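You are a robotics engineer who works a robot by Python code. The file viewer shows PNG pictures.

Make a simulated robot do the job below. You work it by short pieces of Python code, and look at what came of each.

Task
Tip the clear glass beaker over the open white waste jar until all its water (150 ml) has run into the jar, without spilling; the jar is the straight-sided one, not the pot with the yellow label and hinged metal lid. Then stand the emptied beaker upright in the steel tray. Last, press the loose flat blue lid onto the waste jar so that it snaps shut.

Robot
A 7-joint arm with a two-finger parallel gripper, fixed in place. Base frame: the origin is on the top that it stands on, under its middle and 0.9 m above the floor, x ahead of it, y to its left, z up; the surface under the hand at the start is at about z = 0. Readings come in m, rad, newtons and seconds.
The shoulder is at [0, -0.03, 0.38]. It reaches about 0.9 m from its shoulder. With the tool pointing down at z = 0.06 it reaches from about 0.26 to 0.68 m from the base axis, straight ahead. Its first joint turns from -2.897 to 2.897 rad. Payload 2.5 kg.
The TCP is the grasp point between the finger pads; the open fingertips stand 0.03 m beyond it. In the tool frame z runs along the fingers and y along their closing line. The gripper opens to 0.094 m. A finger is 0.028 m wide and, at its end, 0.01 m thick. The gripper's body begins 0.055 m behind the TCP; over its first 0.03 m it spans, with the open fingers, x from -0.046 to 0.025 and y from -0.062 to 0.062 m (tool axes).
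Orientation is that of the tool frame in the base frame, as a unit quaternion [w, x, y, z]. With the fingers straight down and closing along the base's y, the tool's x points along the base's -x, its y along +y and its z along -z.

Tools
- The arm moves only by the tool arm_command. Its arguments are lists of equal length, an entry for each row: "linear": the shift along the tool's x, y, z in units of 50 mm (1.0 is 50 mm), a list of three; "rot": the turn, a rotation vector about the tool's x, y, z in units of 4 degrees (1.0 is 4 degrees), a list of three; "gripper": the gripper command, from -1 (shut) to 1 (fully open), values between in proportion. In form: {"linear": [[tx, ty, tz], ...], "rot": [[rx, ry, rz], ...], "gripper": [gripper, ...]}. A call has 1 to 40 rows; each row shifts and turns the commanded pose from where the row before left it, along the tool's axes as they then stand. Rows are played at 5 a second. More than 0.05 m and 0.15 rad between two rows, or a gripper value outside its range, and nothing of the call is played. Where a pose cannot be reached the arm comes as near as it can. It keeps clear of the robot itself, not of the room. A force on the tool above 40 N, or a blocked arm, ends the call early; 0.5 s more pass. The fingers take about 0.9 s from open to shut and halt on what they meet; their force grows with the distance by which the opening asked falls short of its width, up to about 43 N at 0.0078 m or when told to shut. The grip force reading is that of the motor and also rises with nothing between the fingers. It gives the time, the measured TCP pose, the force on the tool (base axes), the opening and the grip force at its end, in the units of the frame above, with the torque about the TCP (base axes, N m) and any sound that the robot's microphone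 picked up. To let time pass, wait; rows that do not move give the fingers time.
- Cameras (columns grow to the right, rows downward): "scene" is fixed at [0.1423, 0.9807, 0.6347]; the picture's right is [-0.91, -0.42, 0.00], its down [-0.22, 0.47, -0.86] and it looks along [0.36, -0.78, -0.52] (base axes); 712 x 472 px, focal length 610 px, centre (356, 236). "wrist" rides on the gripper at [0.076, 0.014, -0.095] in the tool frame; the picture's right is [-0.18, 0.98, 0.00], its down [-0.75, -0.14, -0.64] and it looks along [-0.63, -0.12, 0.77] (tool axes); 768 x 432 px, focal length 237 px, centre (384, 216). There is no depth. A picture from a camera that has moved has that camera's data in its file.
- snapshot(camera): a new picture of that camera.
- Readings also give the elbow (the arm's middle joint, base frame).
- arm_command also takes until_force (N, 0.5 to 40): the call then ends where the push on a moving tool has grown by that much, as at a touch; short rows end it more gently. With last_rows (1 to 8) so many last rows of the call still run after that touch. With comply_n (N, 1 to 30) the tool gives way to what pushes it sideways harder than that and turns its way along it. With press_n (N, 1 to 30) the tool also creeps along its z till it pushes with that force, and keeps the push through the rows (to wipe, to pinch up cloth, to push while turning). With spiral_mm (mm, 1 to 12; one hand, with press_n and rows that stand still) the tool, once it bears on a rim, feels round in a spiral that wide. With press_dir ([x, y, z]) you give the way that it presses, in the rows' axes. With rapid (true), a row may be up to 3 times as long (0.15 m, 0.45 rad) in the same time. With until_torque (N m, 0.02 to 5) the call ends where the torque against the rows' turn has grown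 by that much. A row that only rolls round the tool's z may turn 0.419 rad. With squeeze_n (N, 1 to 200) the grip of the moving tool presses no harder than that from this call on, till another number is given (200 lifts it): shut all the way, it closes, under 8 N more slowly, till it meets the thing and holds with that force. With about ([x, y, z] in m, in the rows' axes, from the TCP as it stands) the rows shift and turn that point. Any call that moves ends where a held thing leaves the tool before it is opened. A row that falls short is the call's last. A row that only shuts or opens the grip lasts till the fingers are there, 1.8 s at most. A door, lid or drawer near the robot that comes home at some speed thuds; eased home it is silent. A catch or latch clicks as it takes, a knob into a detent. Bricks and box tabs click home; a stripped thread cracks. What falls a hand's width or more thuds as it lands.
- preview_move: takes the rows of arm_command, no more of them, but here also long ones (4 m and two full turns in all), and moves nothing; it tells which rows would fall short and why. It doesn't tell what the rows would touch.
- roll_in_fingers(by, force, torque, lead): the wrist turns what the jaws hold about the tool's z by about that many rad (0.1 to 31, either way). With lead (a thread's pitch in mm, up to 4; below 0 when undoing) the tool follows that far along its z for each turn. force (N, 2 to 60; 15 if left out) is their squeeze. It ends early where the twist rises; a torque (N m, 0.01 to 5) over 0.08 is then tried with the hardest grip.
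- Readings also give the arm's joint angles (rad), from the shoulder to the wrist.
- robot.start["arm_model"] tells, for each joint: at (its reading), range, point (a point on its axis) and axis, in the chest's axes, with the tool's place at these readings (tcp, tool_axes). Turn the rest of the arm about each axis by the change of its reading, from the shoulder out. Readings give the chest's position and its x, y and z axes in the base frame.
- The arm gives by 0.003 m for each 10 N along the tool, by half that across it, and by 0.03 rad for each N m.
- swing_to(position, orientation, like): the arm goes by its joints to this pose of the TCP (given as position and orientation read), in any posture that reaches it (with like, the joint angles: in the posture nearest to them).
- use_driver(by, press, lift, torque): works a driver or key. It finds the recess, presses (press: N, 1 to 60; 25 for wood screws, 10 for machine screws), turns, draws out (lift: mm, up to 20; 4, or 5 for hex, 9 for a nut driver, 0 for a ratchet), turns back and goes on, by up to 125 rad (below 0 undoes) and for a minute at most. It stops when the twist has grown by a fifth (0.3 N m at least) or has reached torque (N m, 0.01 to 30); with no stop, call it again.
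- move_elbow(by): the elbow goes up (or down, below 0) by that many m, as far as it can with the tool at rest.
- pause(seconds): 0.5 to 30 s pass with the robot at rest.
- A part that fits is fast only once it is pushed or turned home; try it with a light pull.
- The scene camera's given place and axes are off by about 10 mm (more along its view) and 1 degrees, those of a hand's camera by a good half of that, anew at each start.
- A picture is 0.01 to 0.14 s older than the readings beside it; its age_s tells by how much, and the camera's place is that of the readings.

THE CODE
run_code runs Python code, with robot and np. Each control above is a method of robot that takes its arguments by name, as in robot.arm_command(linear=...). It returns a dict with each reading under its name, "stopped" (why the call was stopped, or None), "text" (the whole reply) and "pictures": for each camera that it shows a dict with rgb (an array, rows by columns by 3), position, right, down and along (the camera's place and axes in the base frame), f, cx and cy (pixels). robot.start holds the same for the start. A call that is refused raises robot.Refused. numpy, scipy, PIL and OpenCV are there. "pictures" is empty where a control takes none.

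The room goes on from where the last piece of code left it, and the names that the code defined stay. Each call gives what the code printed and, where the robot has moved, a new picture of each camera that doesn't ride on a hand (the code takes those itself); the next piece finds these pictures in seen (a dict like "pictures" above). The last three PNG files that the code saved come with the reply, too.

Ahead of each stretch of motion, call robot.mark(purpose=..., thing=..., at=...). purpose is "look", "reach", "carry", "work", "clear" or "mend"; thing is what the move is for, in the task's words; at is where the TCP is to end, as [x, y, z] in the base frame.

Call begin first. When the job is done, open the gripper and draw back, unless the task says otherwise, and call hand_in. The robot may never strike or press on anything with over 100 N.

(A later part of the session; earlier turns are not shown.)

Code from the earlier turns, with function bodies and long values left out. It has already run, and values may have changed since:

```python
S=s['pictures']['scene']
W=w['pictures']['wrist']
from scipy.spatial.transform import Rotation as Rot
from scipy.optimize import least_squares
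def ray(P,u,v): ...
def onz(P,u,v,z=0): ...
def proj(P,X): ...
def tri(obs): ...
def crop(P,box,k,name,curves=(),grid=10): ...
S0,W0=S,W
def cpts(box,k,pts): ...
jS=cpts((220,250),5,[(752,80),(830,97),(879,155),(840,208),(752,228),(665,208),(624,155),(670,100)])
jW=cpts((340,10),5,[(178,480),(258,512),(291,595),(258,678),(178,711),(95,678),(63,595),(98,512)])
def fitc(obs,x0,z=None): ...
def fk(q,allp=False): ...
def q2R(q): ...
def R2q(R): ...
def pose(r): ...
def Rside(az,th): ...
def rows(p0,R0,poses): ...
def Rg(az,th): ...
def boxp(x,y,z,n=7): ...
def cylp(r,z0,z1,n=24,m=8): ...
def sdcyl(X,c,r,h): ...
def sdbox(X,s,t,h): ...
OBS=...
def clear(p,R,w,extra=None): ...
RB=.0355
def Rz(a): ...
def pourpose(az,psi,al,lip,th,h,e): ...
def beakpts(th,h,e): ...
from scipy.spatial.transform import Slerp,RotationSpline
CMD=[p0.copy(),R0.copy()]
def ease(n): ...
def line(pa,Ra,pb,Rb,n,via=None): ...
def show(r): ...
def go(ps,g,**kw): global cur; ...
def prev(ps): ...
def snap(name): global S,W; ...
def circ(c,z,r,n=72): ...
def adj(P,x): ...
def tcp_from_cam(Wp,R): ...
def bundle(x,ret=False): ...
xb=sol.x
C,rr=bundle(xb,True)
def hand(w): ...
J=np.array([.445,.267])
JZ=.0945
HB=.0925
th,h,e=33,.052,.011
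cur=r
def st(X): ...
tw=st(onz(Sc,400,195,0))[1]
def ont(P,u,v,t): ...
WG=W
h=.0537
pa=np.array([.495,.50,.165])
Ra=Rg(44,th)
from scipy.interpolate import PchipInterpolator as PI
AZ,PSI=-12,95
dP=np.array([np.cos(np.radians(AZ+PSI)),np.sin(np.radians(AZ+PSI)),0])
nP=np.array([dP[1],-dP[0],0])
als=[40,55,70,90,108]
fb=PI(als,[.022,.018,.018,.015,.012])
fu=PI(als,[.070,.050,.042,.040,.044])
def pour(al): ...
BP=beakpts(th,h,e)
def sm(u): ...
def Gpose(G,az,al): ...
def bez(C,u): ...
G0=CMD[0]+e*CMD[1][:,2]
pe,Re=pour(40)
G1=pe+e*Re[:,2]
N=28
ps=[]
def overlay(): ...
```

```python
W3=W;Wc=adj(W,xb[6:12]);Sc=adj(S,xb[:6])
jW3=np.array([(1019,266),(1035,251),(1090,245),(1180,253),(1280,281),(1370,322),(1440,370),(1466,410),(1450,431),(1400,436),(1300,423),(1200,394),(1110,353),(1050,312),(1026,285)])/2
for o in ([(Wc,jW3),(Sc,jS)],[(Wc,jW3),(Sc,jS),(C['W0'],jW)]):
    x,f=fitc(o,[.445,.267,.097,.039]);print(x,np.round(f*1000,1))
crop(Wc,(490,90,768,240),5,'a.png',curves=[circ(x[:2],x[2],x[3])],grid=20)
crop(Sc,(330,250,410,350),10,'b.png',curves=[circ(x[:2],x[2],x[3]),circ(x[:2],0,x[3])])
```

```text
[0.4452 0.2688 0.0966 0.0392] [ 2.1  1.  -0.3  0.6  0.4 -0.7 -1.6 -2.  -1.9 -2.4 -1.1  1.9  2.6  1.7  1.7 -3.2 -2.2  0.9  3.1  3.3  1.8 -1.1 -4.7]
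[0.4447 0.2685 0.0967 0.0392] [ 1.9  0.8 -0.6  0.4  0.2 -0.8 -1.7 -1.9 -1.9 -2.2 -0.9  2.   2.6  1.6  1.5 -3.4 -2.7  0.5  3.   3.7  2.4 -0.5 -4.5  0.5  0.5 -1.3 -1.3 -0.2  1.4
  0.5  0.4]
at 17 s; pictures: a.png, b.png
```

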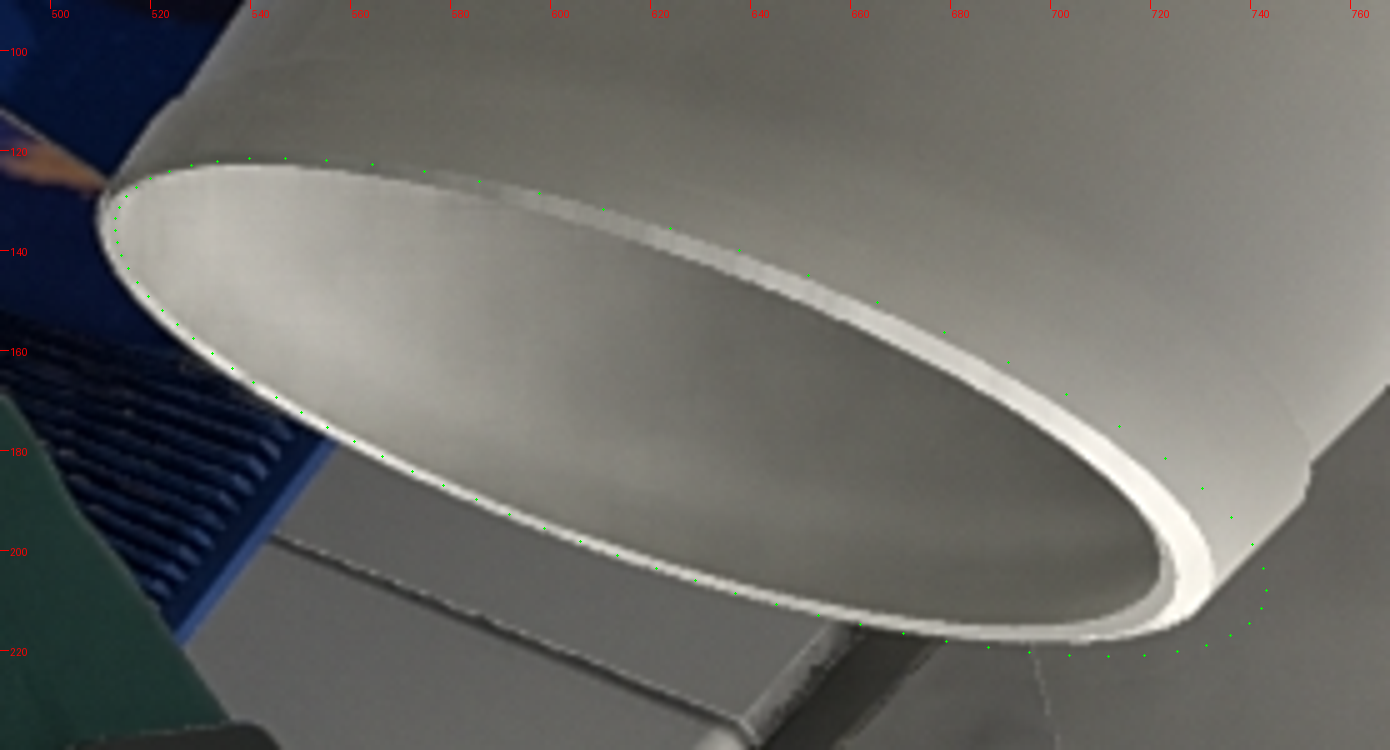

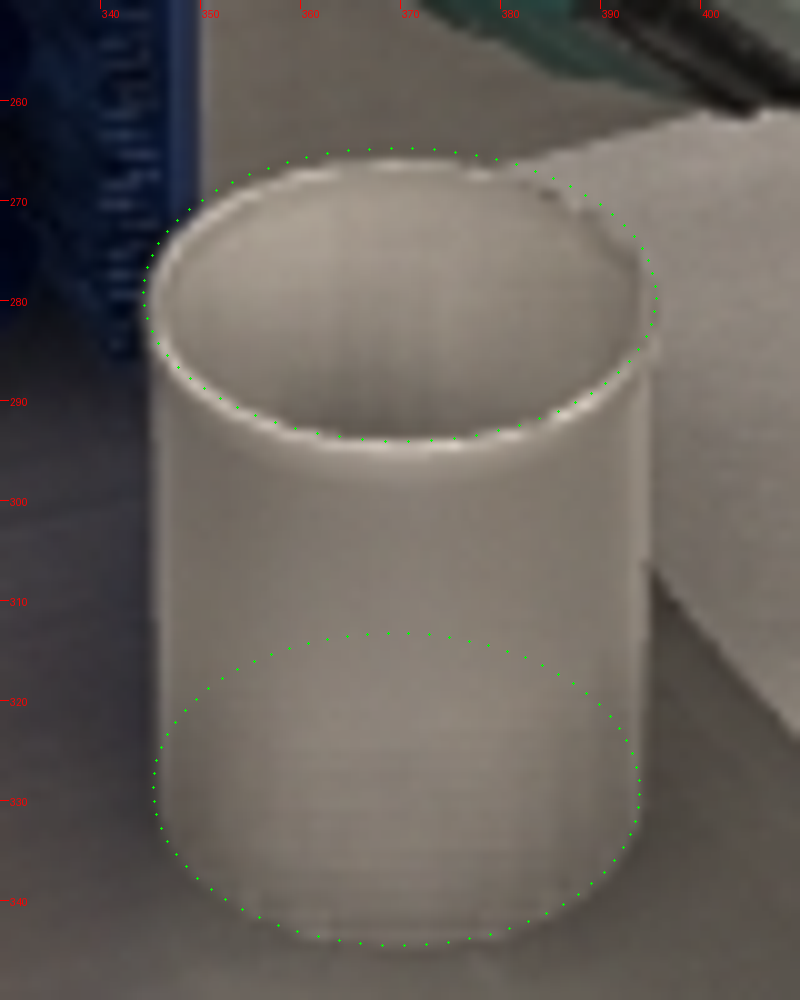

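```python
def pixres(P,pts,c,z,r):
    q=proj(P,circ(c,z,r,720));t=np.roll(q,-1,0)-np.roll(q,1,0);t/=np.linalg.norm(t,axis=1)[:,None]
    i=np.linalg.norm(q[None]-pts[:,None],axis=2).argmin(1);d=pts-q[i]
    return d[:,0]*t[i,1]-d[:,1]*t[i,0]
def fitp(obs,x0,fix={}):
    def res(p): return np.concatenate([pixres(P,pts,p[:2],p[2],p[3]) for P,pts in obs]+[[(p[k]-v)*1e4 for k,v in fix.items()]])
    r=least_squares(res,x0,x_scale=.01,diff_step=1e-4);return r.x,r.fun
x,f=fitp([(Wc,jW3),(Sc,jS),(C['W0'],jW)],[.445,.267,.097,.039]);print(x,np.round(f,1))
assert np.linalg.norm(x[:2]-J)<.005
J=np.array([.446,.267]);JZ=.0965
fu=PI(als,[.068,.050,.042,.041,.046])
al=PI([0,1,5,9,33,38,40],[40,41.5,53,59,91,105.5,108])(np.arange(1,41))
ps=[pour(a) for a in al];print(min(clear(p,R,.074,BP)[0] for p,R in ps));prev(ps)
robot.mark(purpose='work',thing='clear glass beaker: pour its water into the white waste jar',at=ps[-1][0].tolist())
r=go(ps,-1)
r=robot.pause(seconds=1.5);cur=r;show(r)
snap('poured');overlay()
```

```text
[0.4454 0.267  0.0967 0.0389] [-1.2  0.6  1.7 -0.6 -1.3 -0.5  0.6  0.9 -0.1  0.5 -0.3 -1.1 -1.  -0.4 -0.2  1.6  1.5 -0.7 -2.1 -2.2 -1.8  0.   2.3 -1.2 -1.5 -0.2  0.4  0.5 -0.
  0.2 -0.4]
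(7, 'body', 'jar')
40 rows; max step 0.003921361009580011 0.059660278138430896 every row is in reach
err [-0.0003 -0.0004 -0.0025] [ 0.0007 -0.0026 -0.0036]
{'stopped': None, 'clock': 25.6, 'position': [0.4386, 0.2347, 0.1841], 'orientation': [-0.266, 0.33, -0.521, 0.741], 'ft_force': [-0.5, -0.2, -2.2], 'ft_torque': [0.04, 0.03, 0.01], 'width': 0.0738, 'finger_force': 23.8, 'joint angles': [-1.716, 1.861, -1.183, 1.587, -0.368, 0.899, 0.511], 'elbow': [-0.0146, 0.3172, 0.2587], "joints allow a turn about the tool's z of": [0.873, -4.014]}
{'stopped': None, 'clock': 27.5, 'position': [0.4386, 0.2345, 0.1839], 'orientation': [-0.267, 0.33, -0.521, 0.74], 'ft_force': [-0.6, 0.1, -1.6], 'mean force': [-0.02, -0.03, -0.9], 'ft_torque': [0.04, 0.03, -0.02], 'width': 0.0738, 'finger_force': 23.7, 'joint angles': [-1.716, 1.861, -1.183, 1.587, -0.367, 0.897, 0.511], 'elbow': [-0.0146, 0.3172, 0.2587]}
cam-derived tcp diff [ 0.0002  0.0014 -0.0007]
lowest rim [0.449  0.2554 0.1401]
at 28 s; pictures: scene, w.png, a.png, b.png
```

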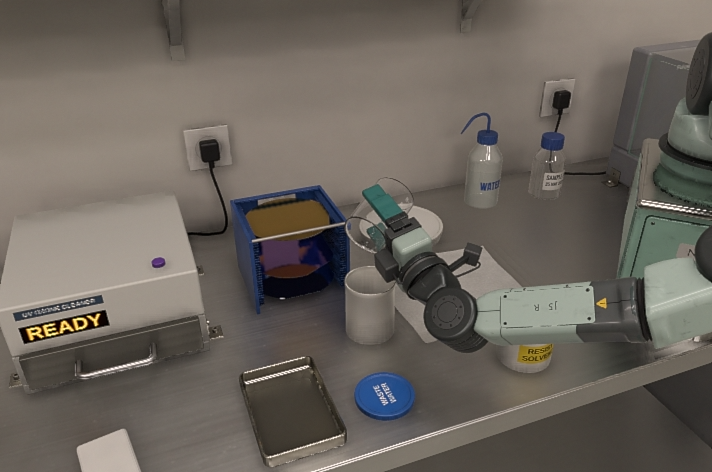

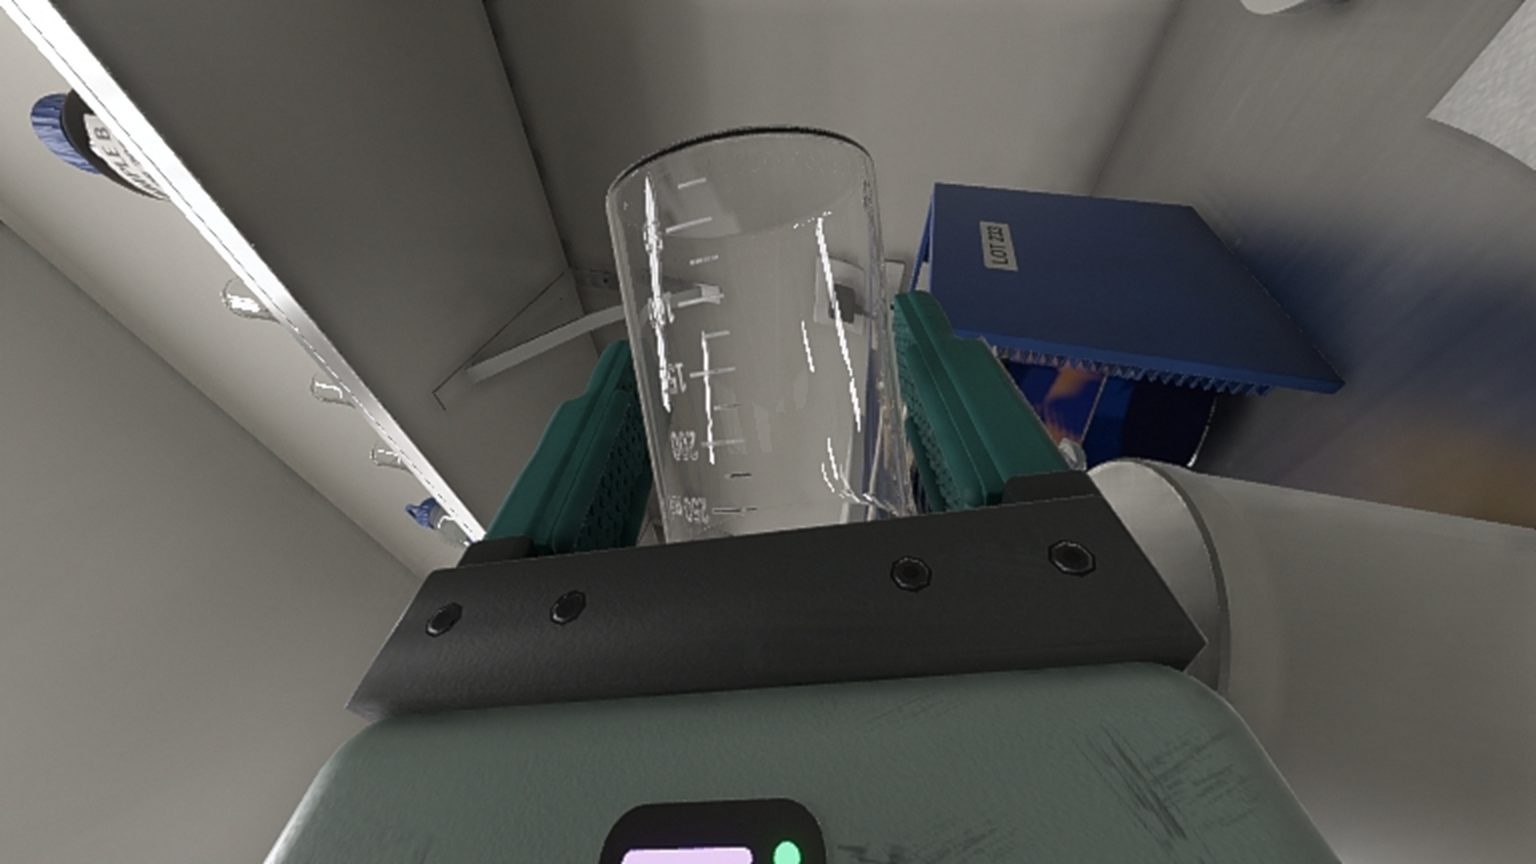

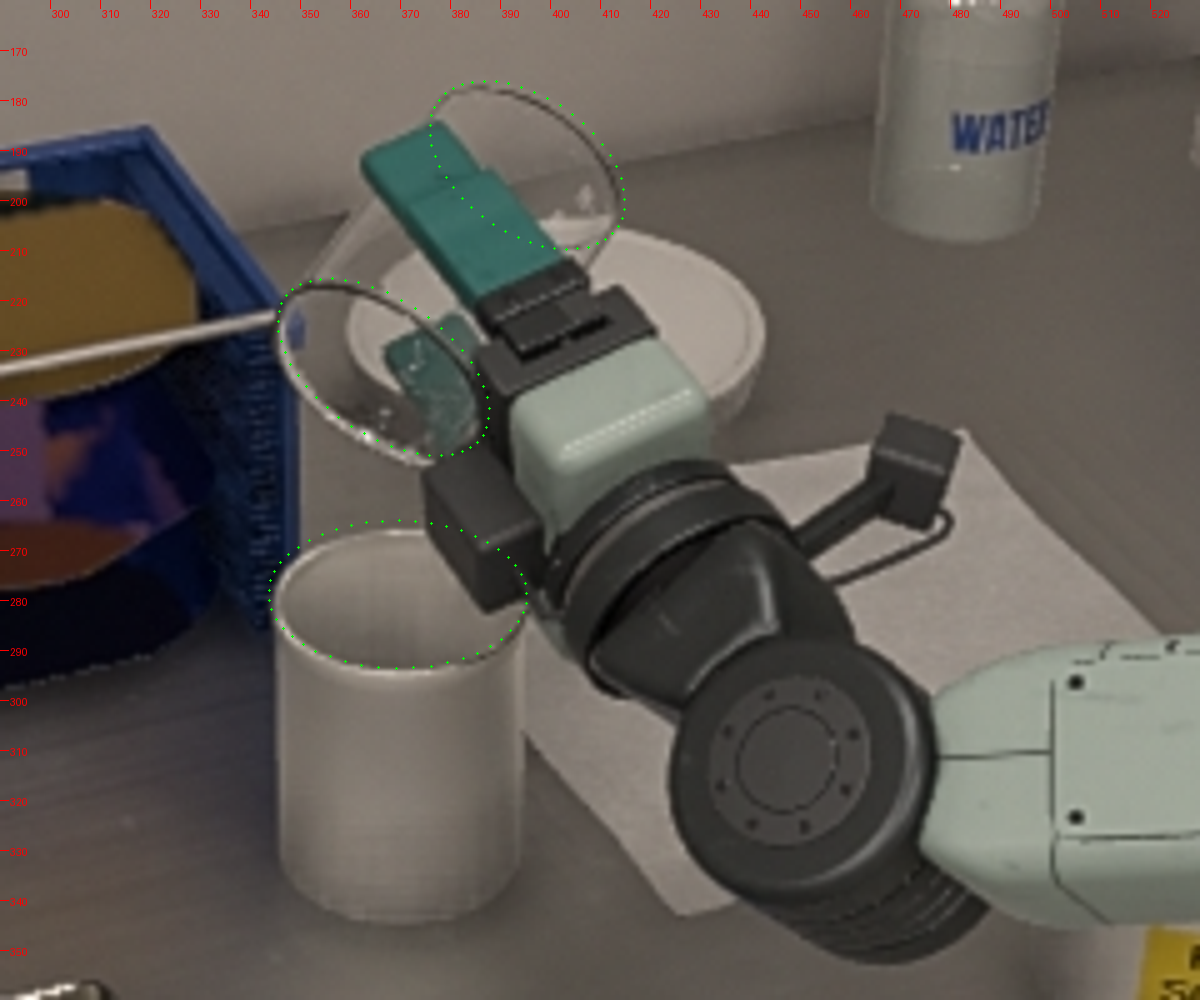

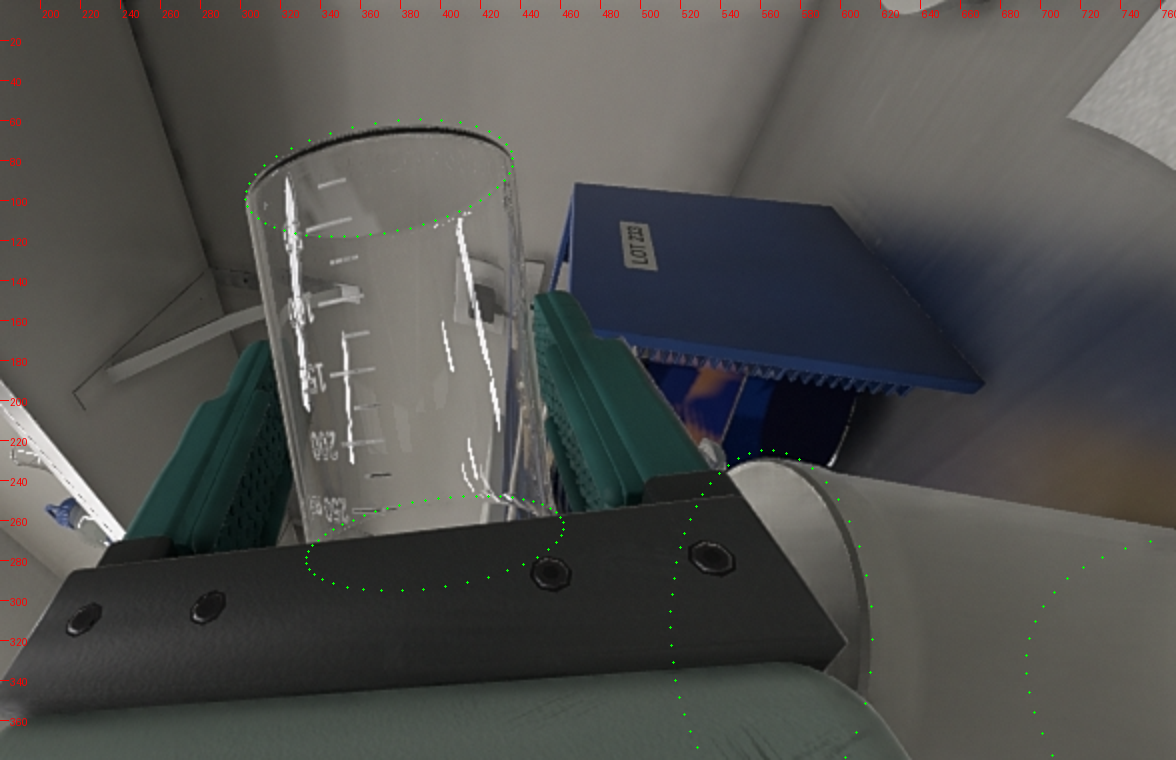

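```python
W4=W;P4=pose(cur)
T=np.array([.4725,.4745]);AZT=42
def ts(s,t,z): return np.array([(s-t)/2**.5,(s+t)/2**.5,z])
Tc=st([*T,0]);print(Tc)
rect=np.array([ts(Tc[0]+a*.056,Tc[1]+b*.08,.017) for a in(-1,1) for b in np.linspace(-1,1,15)]+[ts(Tc[0]+a*.056,Tc[1]+b*.08,.017) for b in(-1,1) for a in np.linspace(-1,1,15)])
crop(C['S'],(220,340,440,472),6,'a.png',curves=[rect,circ(T,.001,.035)])
crop(C['W0'],(400,10,580,180),6,'b.png',curves=[rect,circ(T,.001,.035)])
WGc=adj(WG,xb[6:12])
for z in(.015,.018,.021): print(z,st(onz(C['W1'],380,26.5,z)),st(onz(WGc,380,54,z)))
G0=CMD[0]+e*CMD[1][:,2];G1=np.array([*T,h+.009])
N=36;ps=[]
for i in range(1,N+1):
    t=i/N;u=sm((t-.1)/.9)
    G=bez([G0,G0+[0,.04,.03],[.465,.42,.25],G1+[0,0,.13],G1],u)+np.array([0,-.012,.022])*sm(t/.3)*(1-sm((t-.3)/.4))
    ps.append(Gpose(G,AZ+(AZT-AZ)*sm((t-.2)/.62),108*(1-sm(t/.58))))
for p,R in ps: print(p,clear(p,R,.074,BP)[:3])
prev(ps)
```

```text
[0.6696 0.0014 0.    ]
0.015 [0.7327 0.0438 0.015 ] [0.7373 0.0402 0.015 ]
0.018 [0.728  0.0425 0.018 ] [0.7318 0.0386 0.018 ]
0.021 [0.7234 0.0412 0.021 ] [0.7263 0.037  0.021 ]
[0.4389 0.2349 0.1872] [(9, 'body', 'jar'), (24, 'fing', 'jar'), (43, 'fing', 'cass')]
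[0.4389 0.2342 0.1889] [(12, 'body', 'jar'), (26, 'fing', 'jar'), (44, 'fing', 'cass')]
[0.4389 0.2331 0.1914] [(17, 'body', 'jar'), (30, 'fing', 'jar'), (44, 'fing', 'cass')]
[0.4389 0.2319 0.1945] [(24, 'body', 'jar'), (36, 'fing', 'jar'), (46, 'fing', 'cass')]
[0.4389 0.2312 0.1986] [(33, 'body', 'jar'), (43, 'fing', 'jar'), (48, 'fing', 'cass')]
[0.439  0.2314 0.2035] [(41, 'body', 'jar'), (51, 'fing', 'jar'), (52, 'fing', 'cass')]
[0.439  0.2327 0.209 ] [(49, 'body', 'jar'), (56, 'beak', 'cass'), (56, 'fing', 'jar')]
[0.4392 0.2353 0.2146] [(56, 'beak', 'cass'), (58, 'body', 'jar'), (62, 'fing', 'cass')]
[0.4393 0.2394 0.2202] [(53, 'beak', 'cass'), (67, 'body', 'jar'), (68, 'fing', 'jar')]
[0.4396 0.2453 0.2253] [(52, 'beak', 'cass'), (69, 'beak', 'jar'), (75, 'fing', 'jar')]
[0.44   0.2533 0.2297] [(56, 'beak', 'cass'), (68, 'beak', 'jar'), (81, 'fing', 'jar')]
[0.4406 0.2632 0.2333] [(62, 'beak', 'cass'), (69, 'beak', 'jar'), (86, 'fing', 'jar')]
[0.4415 0.2748 0.2362] [(70, 'beak', 'cass'), (71, 'beak', 'jar'), (91, 'fing', 'jar')]
[0.4426 0.288  0.2381] [(73, 'beak', 'jar'), (78, 'beak', 'cass'), (97, 'fing', 'jar')]
[0.444  0.3026 0.239 ] [(75, 'beak', 'jar'), (86, 'beak', 'cass'), (105, 'fing', 'jar')]
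[0.4457 0.3182 0.2388] [(80, 'beak', 'jar'), (95, 'beak', 'cass'), (114, 'fing', 'jar')]
[0.4475 0.3345 0.2373] [(83, 'beak', 'jar'), (105, 'beak', 'cass'), (120, 'fing', 'jar')]
[0.4495 0.3511 0.2344] [(81, 'beak', 'jar'), (115, 'fing', 'jar'), (117, 'beak', 'cass')]
[0.4515 0.3675 0.23  ] [(80, 'beak', 'jar'), (112, 'fing', 'jar'), (128, 'beak', 'cass')]
[0.4535 0.3834 0.2241] [(82, 'beak', 'jar'), (111, 'fing', 'jar'), (137, 'body', 'jar')]
[0.4555 0.3985 0.2168] [(86, 'beak', 'jar'), (113, 'fing', 'jar'), (130, 'body', 'jar')]
[0.4573 0.4123 0.2082] [(92, 'beak', 'jar'), (114, 'fing', 'jar'), (123, 'body', 'jar')]
[0.459  0.4245 0.1984] [(98, 'beak', 'jar'), (115, 'body', 'jar'), (115, 'fing', 'jar')]
[0.4605 0.435  0.1875] [(104, 'beak', 'jar'), (108, 'body', 'jar'), (110, 'beak', 'tray')]
[0.4618 0.4437 0.176 ] [(98, 'beak', 'tray'), (102, 'body', 'jar'), (110, 'beak', 'jar')]
[0.4629 0.4506 0.1638] [(86, 'beak', 'tray'), (95, 'body', 'jar'), (104, 'beak', 'table')]
[0.4638 0.4561 0.151 ] [(73, 'beak', 'tray'), (89, 'body', 'jar'), (91, 'beak', 'table')]
[0.4645 0.4603 0.1378] [(60, 'beak', 'tray'), (78, 'beak', 'table'), (82, 'body', 'jar')]
[0.465  0.4634 0.1247] [(47, 'beak', 'tray'), (65, 'beak', 'table'), (75, 'body', 'jar')]
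[0.4653 0.4656 0.112 ] [(34, 'beak', 'tray'), (52, 'beak', 'table'), (66, 'fing', 'tray')]
[0.4655 0.4669 0.1002] [(23, 'beak', 'tray'), (41, 'beak', 'table'), (54, 'fing', 'tray')]
[0.4656 0.4677 0.0897] [(12, 'beak', 'tray'), (30, 'beak', 'table'), (44, 'fing', 'tray')]
[0.4656 0.4681 0.081 ] [(3, 'beak', 'tray'), (21, 'beak', 'table'), (35, 'fing', 'tray')]
[0.4656 0.4683 0.0743] [(-3, 'beak', 'tray'), (15, 'beak', 'table'), (28, 'fing', 'tray')]
[0.4656 0.4683 0.0701] [(-8, 'beak', 'tray'), (10, 'beak', 'table'), (24, 'fing', 'tray')]
[0.4656 0.4683 0.0687] [(-9, 'beak', 'tray'), (9, 'beak', 'table'), (23, 'fing', 'tray')]
36 rows; max step 0.017128865428710057 0.13957126652627952 every row is in reach
at 28 s; pictures: scene, a.png, b.png
```

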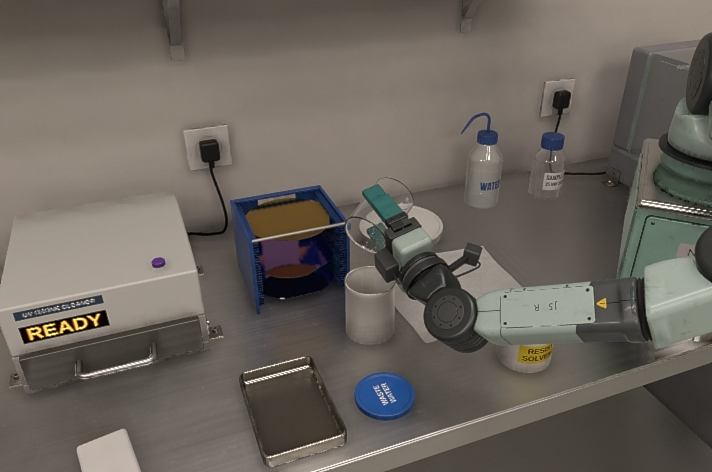

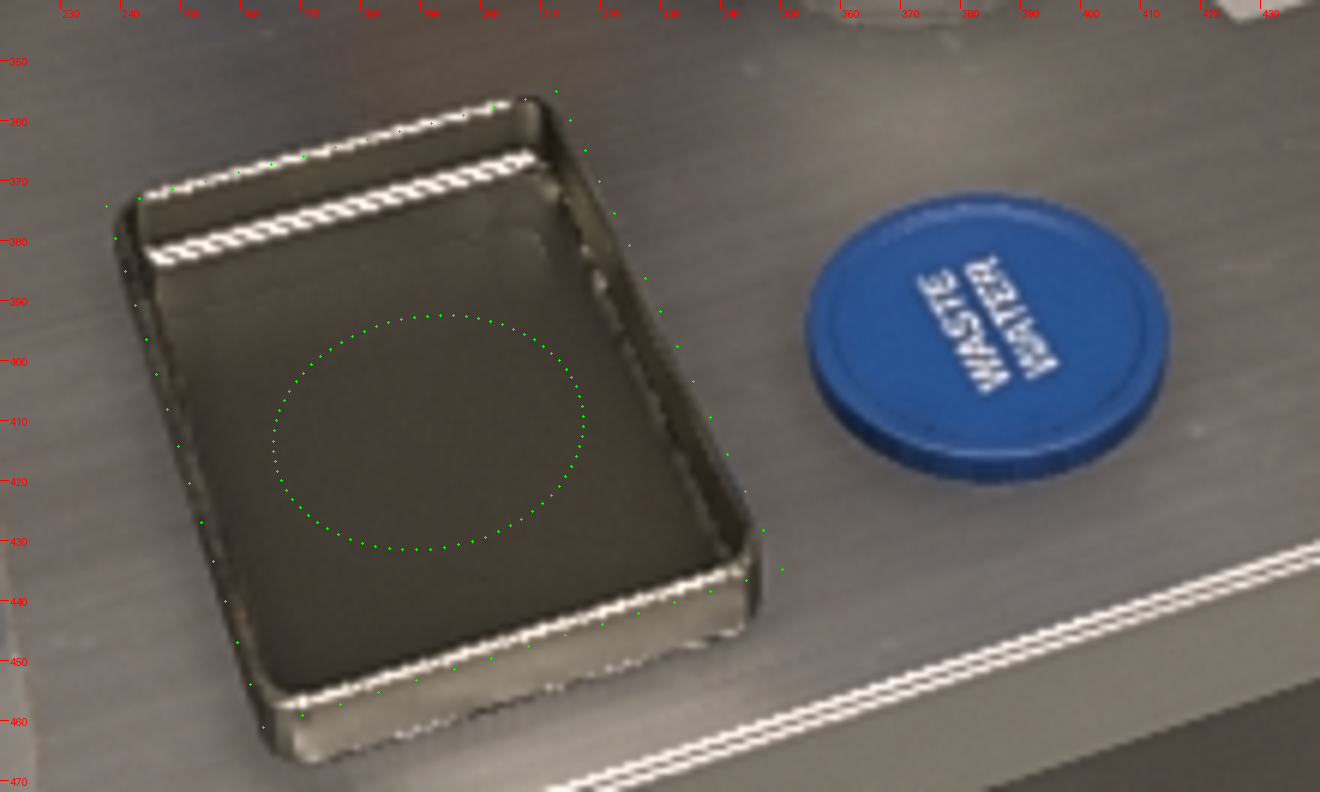

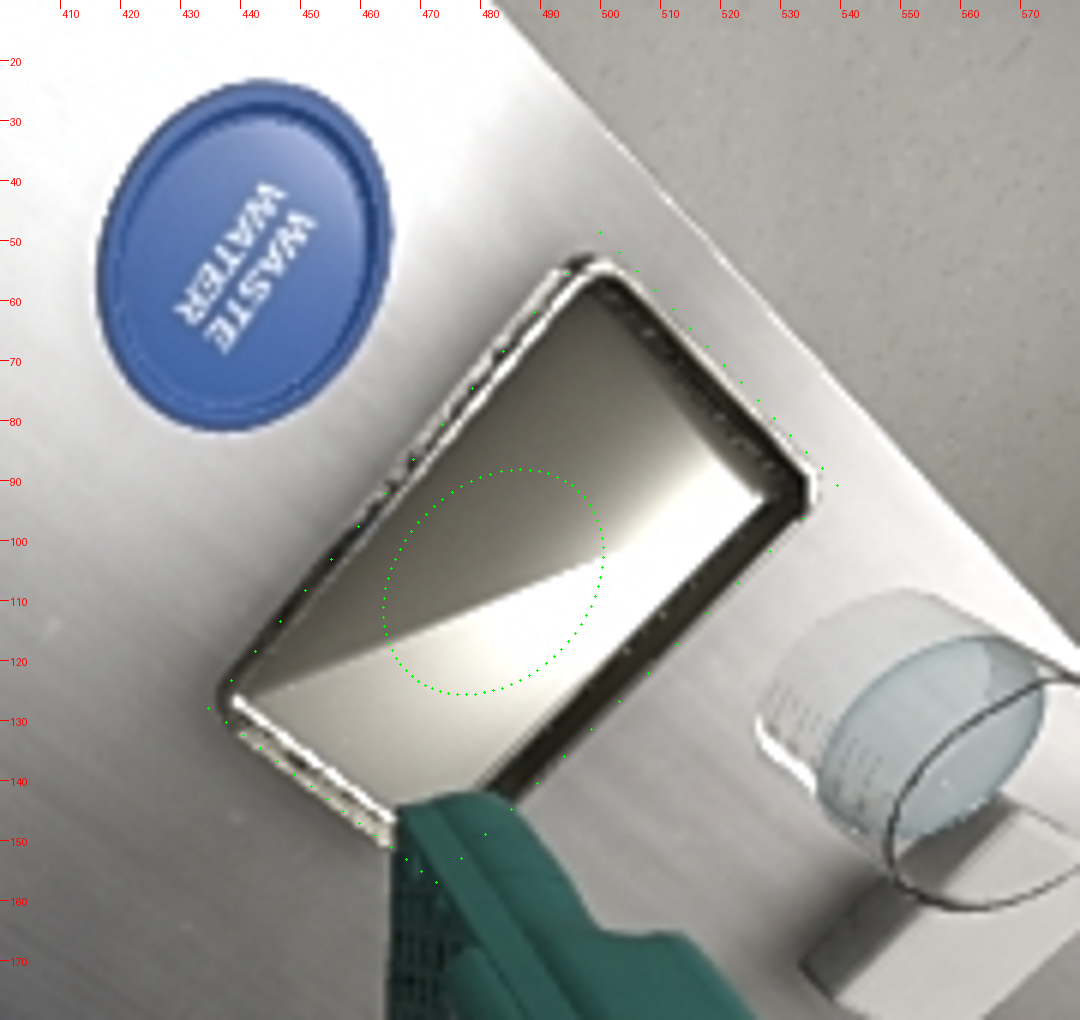

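```python
pT,RT=Gpose(np.array([*T,h+.002]),AZT,0)
robot.mark(purpose='carry',thing='emptied beaker, to the steel tray',at=pT.tolist())
r=go(ps,-1)
if not r['stopped']:
    pc,Rc=CMD
    r=go([(pc-[0,0,.002*i],Rc) for i in range(1,8)],-1,until_force=3)
snap('in tray')
```

```text
err [-0.0003 -0.0007 -0.0016] [0.0046 0.0003 0.0003]
{'stopped': None, 'clock': 35.0, 'position': [0.4653, 0.4676, 0.0671], 'orientation': [0.446, -0.314, 0.82, 0.173], 'ft_force': [0.4, -0.1, -0.7], 'ft_torque': [0.01, -0.01, 0.02], 'width': 0.0738, 'finger_force': 23.3, 'joint angles': [-1.3, 1.386, -0.67, 1.538, -0.105, -0.611, 0.852], 'elbow': [0.1212, 0.3133, 0.4208], "joints allow a turn about the tool's z of": [4.887, -2.269]}
err [-0.0001 -0.0012  0.0091] [0.0063 0.0009 0.0012]
{'stopped': "stopped in row 4: the force on the tool changed by as much as was asked; the commanded pose now lies on the row's line, as far along as the tool got", 'clock': 36.4, 'position': [0.4655, 0.4671, 0.0638], 'orientation': [0.446, -0.314, 0.82, 0.174], 'ft_force': [-0.4, 0.6, -1.5], 'ft_torque': [-0.04, -0.02, 0.01], 'width': 0.0738, 'finger_force': 23.8, 'joint angles': [-1.299, 1.395, -0.668, 1.531, -0.099, -0.611, 0.848], 'elbow': [0.1197, 0.3158, 0.4138], "joints allow a turn about the tool's z of": [4.887, -2.269], 'stopped in row 4': "the force on the tool changed by as much as was asked; the commanded pose now lies on the row's line, as far along as the tool got"}
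at 36 s; pictures: scene, s.png, w.png
```

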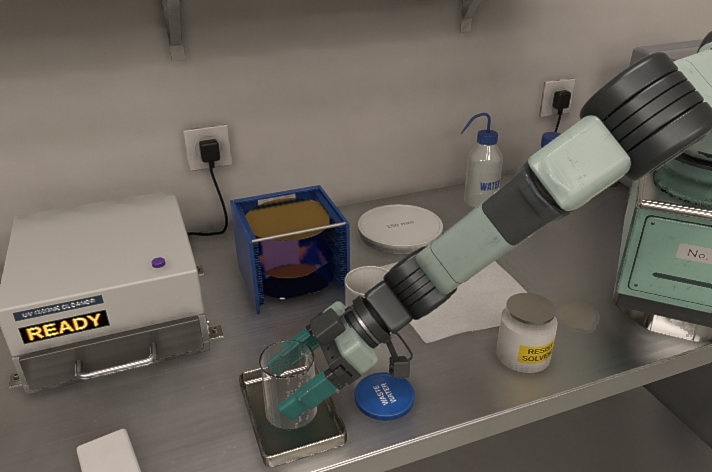

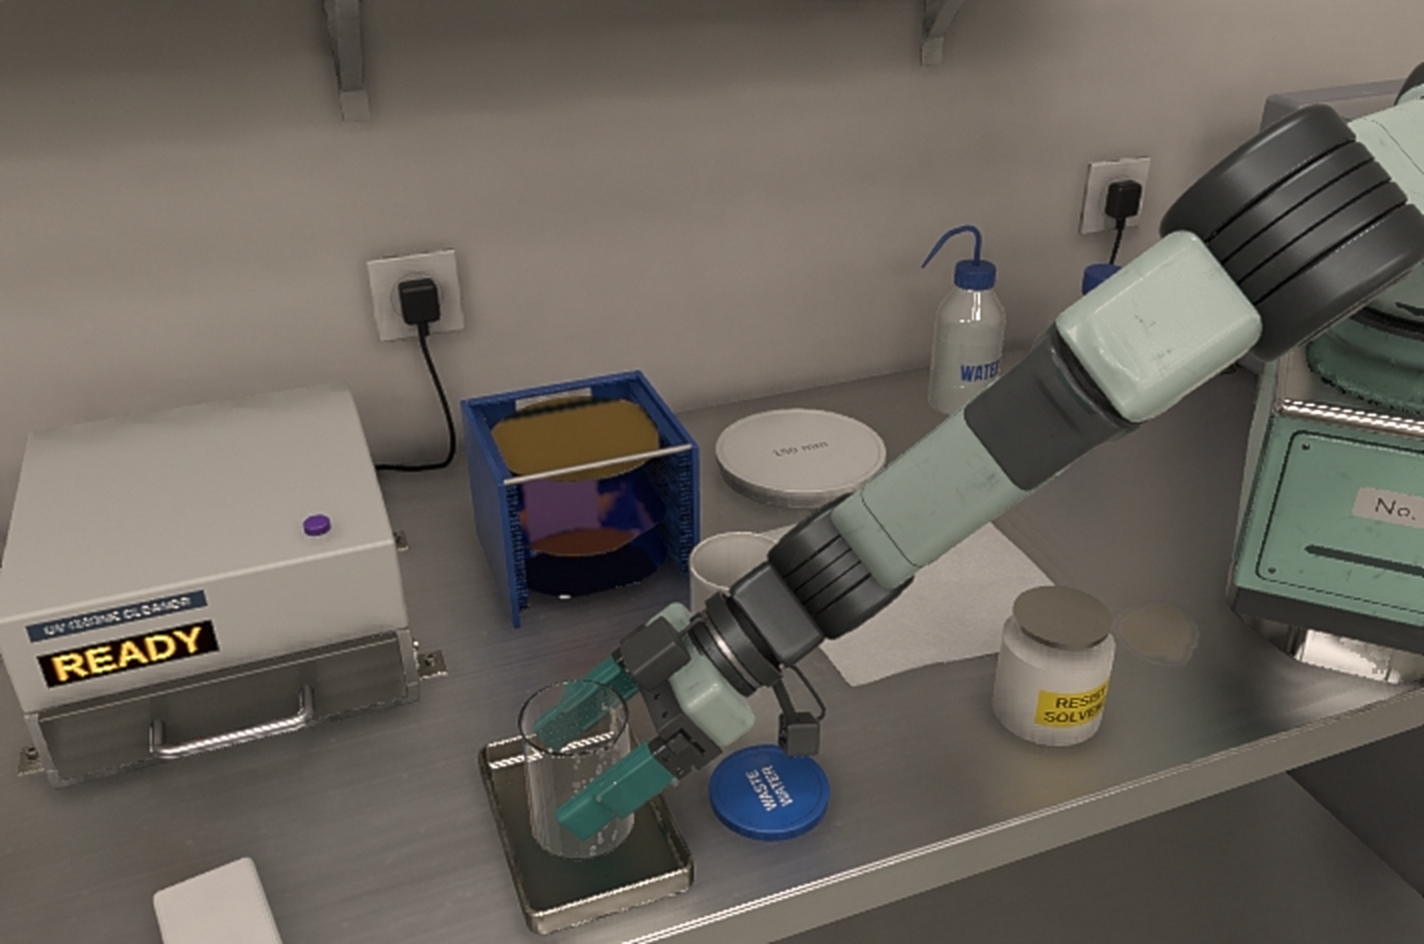

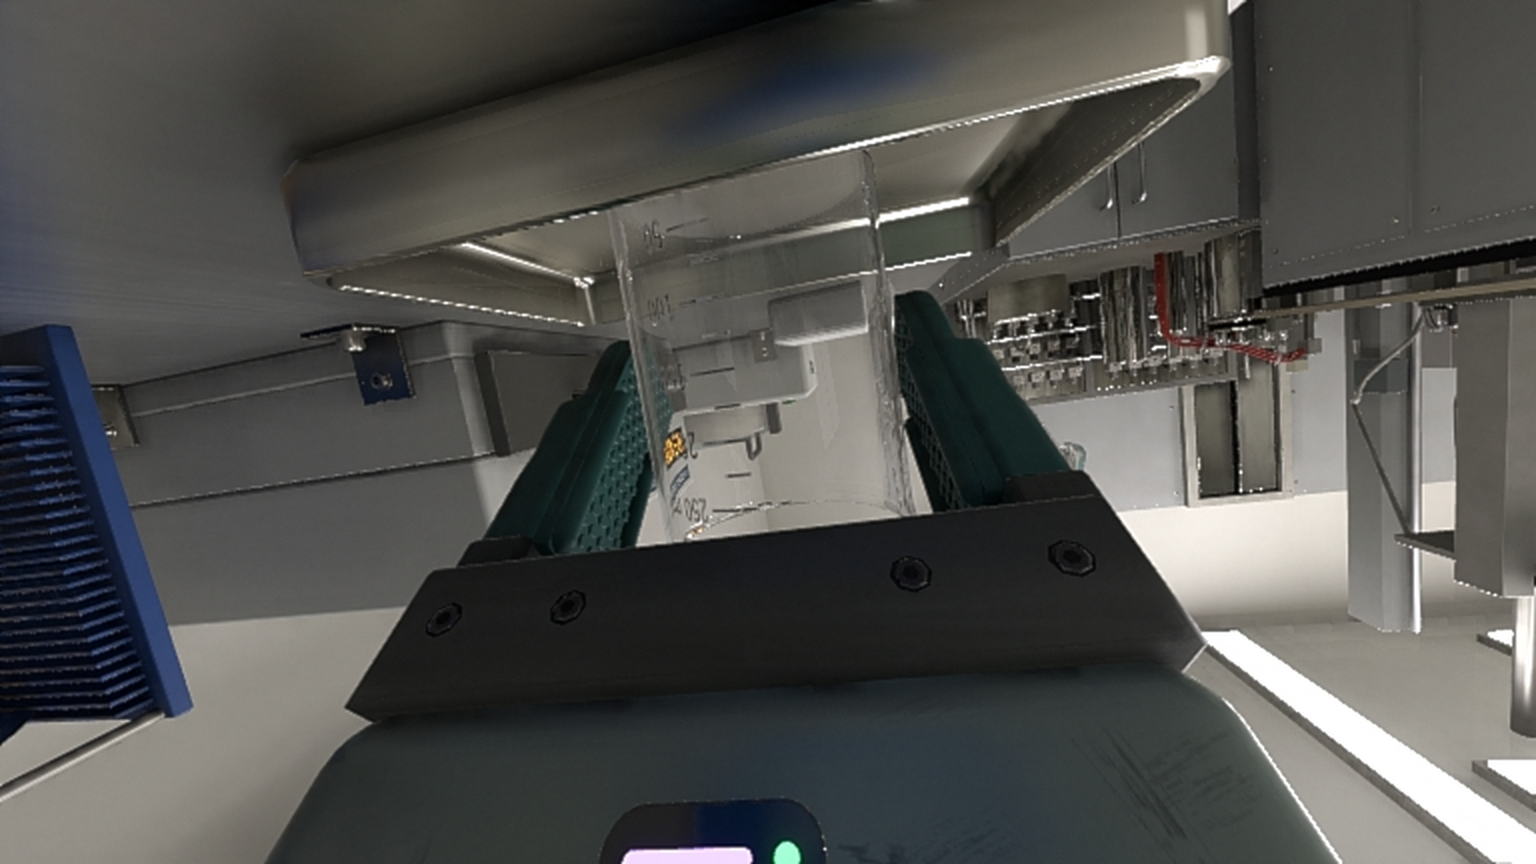

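```python
OBS['beaker']=lambda X:sdcyl(X,T,.037,.097)
Lc=np.array([.368,.396])
pc,Rc=CMD
RL=Rg(AZT,90);pl=np.array([*Lc,.105])
N=16;ps=[]
for i in range(1,N+1):
    t=i/N
    p=bez([pc,pc-.085*Rc[:,2],pl+[0,0,.035],pl],sm(t))
    ps.append((p,Slerp([0,1],Rot.from_matrix([Rc,RL]))(float(sm((t-.2)/.8))).as_matrix()))
print([clear(p,R,.094)[0] for p,R in ps]);prev(ps)
robot.mark(purpose='clear',thing='emptied beaker in the steel tray',at=pc.tolist())
r=go([(pc,Rc)],1)
assert r['width']>.09
robot.mark(purpose='reach',thing='loose flat blue lid',at=[*Lc.tolist(),.032])
r=go(ps,1)
snap('over lid');W5=W;S5=S;P5=pose(cur);print(tcp_from_cam(W,P5[1])-P5[0])
```

```text
[(9, 'fing', 'beaker'), (9, 'fing', 'beaker'), (9, 'fing', 'beaker'), (11, 'fing', 'beaker'), (15, 'fing', 'beaker'), (22, 'fing', 'beaker'), (32, 'fing', 'beaker'), (42, 'fing', 'beaker'), (50, 'fing', 'jar'), (48, 'fing', 'jar'), (47, 'fing', 'jar'), (47, 'fing', 'jar'), (46, 'fing', 'jar'), (46, 'fing', 'jar'), (45, 'fing', 'jar'), (45, 'fing', 'jar')]
16 rows; max step 0.016804845078236087 0.11672600374848556 every row is in reach
err [ 0.      0.     -0.0001] [-0.0034  0.0016 -0.0037]
{'stopped': None, 'clock': 37.4, 'position': [0.4655, 0.4671, 0.0637], 'orientation': [0.445, -0.313, 0.821, 0.172], 'ft_force': [0.4, 1.1, 0.9], 'mean force': [-0.03, 0.12, 0.1], 'ft_torque': [0.01, 0.03, 0.02], 'width': 0.0937, 'finger_force': 0.0, 'joint angles': [-1.299, 1.395, -0.668, 1.531, -0.099, -0.611, 0.848], 'elbow': [0.1251, 0.3139, 0.4163], "joints allow a turn about the tool's z of": [4.887, -2.269]}
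err [-0.0006  0.0018  0.0002] [-0.0044  0.0004 -0.001 ]
{'stopped': None, 'clock': 40.9, 'position': [0.3674, 0.3978, 0.1052], 'orientation': [-0.001, -0.358, 0.934, -0.002], 'ft_force': [0.4, 0.5, 0.7], 'ft_torque': [0.0, 0.02, 0.01], 'width': 0.0937, 'finger_force': 0.1, 'joint angles': [-0.559, 1.091, 0.496, 1.436, -0.649, 0.784, 0.564], 'elbow': [0.2776, 0.1633, 0.5165], "joints allow a turn about the tool's z of": [3.491, -3.84]}
[ 0.0015 -0.0004 -0.0021]
at 41 s; pictures: scene, s.png, w.png
```

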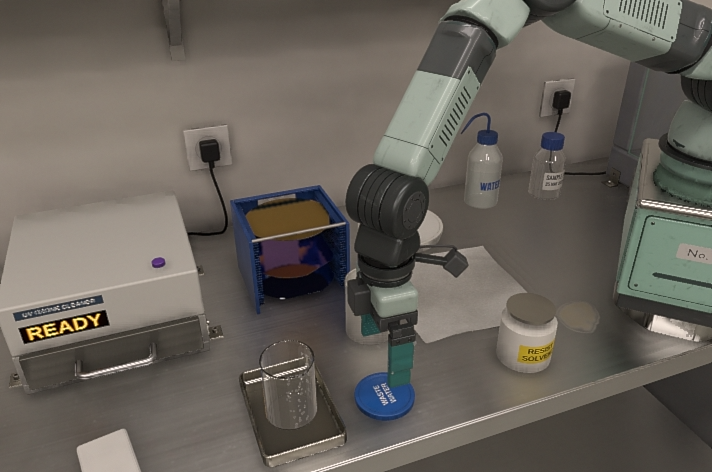

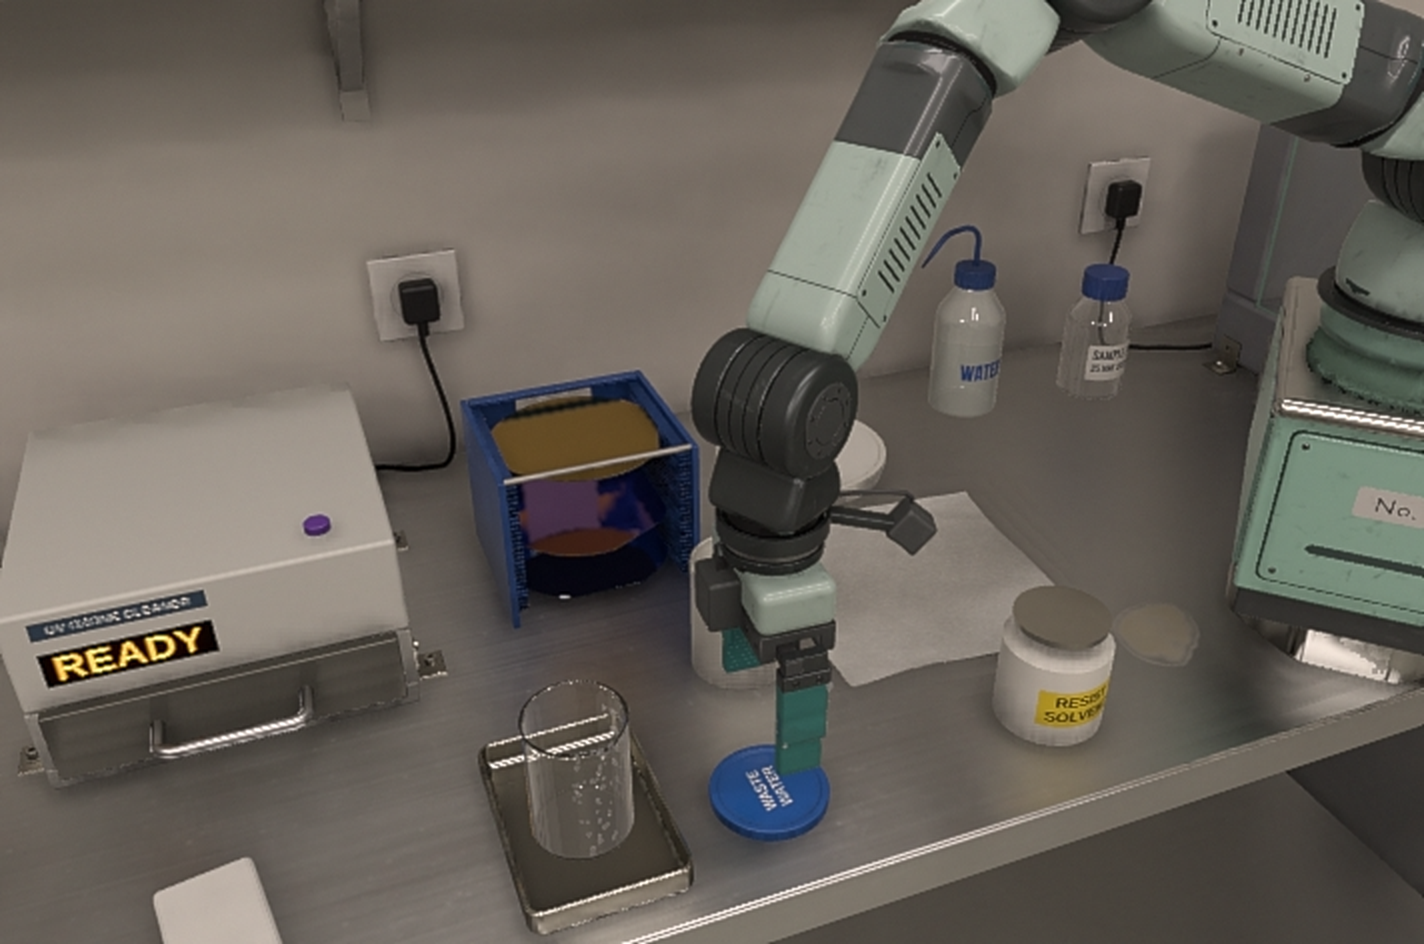

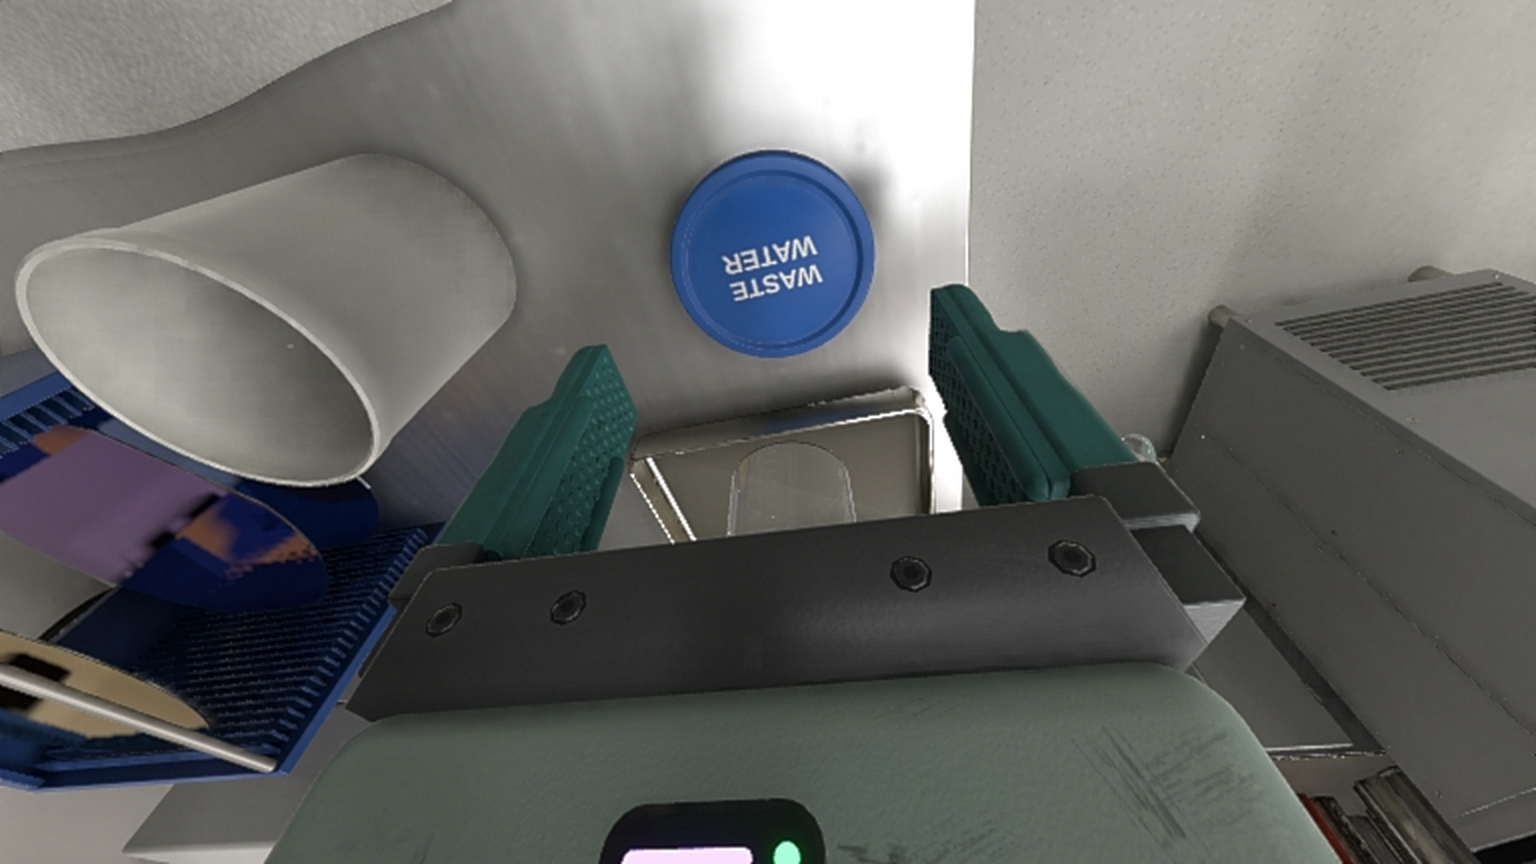

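```python
import cv2
from scipy.ndimage import map_coordinates
from scipy.spatial import ConvexHull
def blue_edge(P,c,r0,r1,n=48):
    im=P['rgb'].astype(float);out=[]
    for a in np.linspace(0,2*np.pi,n,endpoint=False):
        rs=np.arange(r0,r1,.1);xs=c[0]+rs*np.cos(a)-.5;ys=c[1]+rs*np.sin(a)-.5
        v=map_coordinates(im[...,2]-im[...,0],[ys,xs],order=1)
        i=np.where(v>28)[0].max()
        g=np.gradient(map_coordinates(im[...,0],[ys,xs],order=3))
        lo=max(i-12,0);j=lo+g[lo:i+15].argmax()
        out.append((xs[j]+.5,ys[j]+.5))
    return np.array(out)
lW5=blue_edge(W5,(386,127),40,62);lS0=blue_edge(S0,(384.5,396),15,36);lW0=blue_edge(W0,(441,52.5),15,36)
def silres(P,pts,c,z0,z1,r):
    q=proj(P,np.vstack([circ(c,z0,r,180),circ(c,z1,r,180)]));E=ConvexHull(q).equations
    return (pts@E[:,:2].T+E[:,2]).max(1)
W5c=adj(W5,xb[6:12])
for obs in ([(W5c,lW5)],[(C['S'],lS0)],[(C['W0'],lW0)],[(W5c,lW5),(C['S'],lS0),(C['W0'],lW0)]):
    s_=least_squares(lambda p:np.concatenate([silres(P,pts,p[:2],0,p[2],p[3]) for P,pts in obs]+[[(p[2]-.009)/.002]]),[.368,.396,.009,.042],x_scale=.01,diff_step=1e-4);print(s_.x,np.std(s_.fun))
xl=s_.x
jW5=np.array([(15,290),(30,255),(70,237),(130,241),(200,265),(270,305),(330,358),(368,410),(381,450),(365,475),(320,486),(250,478),(180,454),(110,415),(55,365),(25,325)])/2
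print(fitp([(W5c,jW5)],[.445,.267,.096,.039],fix={2:.096}))
print(fitp([(W5c,jW5),(adj(W3,xb[6:12]),jW3)],[.445,.267,.096,.039]))
crop(W5c,(320,60,460,195),8,'a.png',curves=[circ(xl[:2],0,xl[3]),circ(xl[:2],xl[2],xl[3])])
crop(W5c,(0,60,280,260),5,'b.png',curves=[circ([.4454,.267],.0965,.0389),circ([.4454,.267],0,.038)],grid=20)
W4c=adj(W4,xb[6:12]);zsh=ont(W4c,270,100,tw);print('shelf',zsh,st(onz(W4c,100,100,zsh[2])),st(onz(W4c,215,238,zsh[2])))
```

```text
[0.3674 0.3955 0.008  0.0413] 0.1961907646685521
[0.3666 0.3986 0.0078 0.0418] 0.178528019686048
[0.3679 0.3953 0.0088 0.0415] 0.13119523169119582
[0.3682 0.3962 0.0044 0.0423] 0.5260484652283904
(array([0.4423, 0.2696, 0.096 , 0.0382]), array([ 0.7438,  0.7566, -1.3709, -1.6341, -0.8375,  0.3581,  2.2274,  2.2227, -1.2127, -1.3458,  0.3153,  0.3668, -0.2441, -0.7717,  0.3785,
        0.1961, -0.0002]))
(array([0.4453, 0.2679, 0.0958, 0.0384]), array([ 3.565 , -0.3971, -4.5954, -5.6747, -5.1947, -4.0583, -2.0743, -1.7177, -3.9361, -1.875 ,  1.8292,  2.7458,  2.5943,  2.4897,  4.0032,
        3.8871, -4.9684, -1.4065,  2.0988,  0.9907,  1.0596,  2.5395,  4.2427,  4.238 , -0.4159, -0.8557, -1.9602, -2.8871, -2.9045, -2.8411,
       -3.5283]))
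shelf [ 0.6032 -0.5389  0.55  ] [ 0.4989 -0.2561  0.55  ] [ 0.7557 -0.2549  0.55  ]
at 41 s; pictures: a.png, b.png
```

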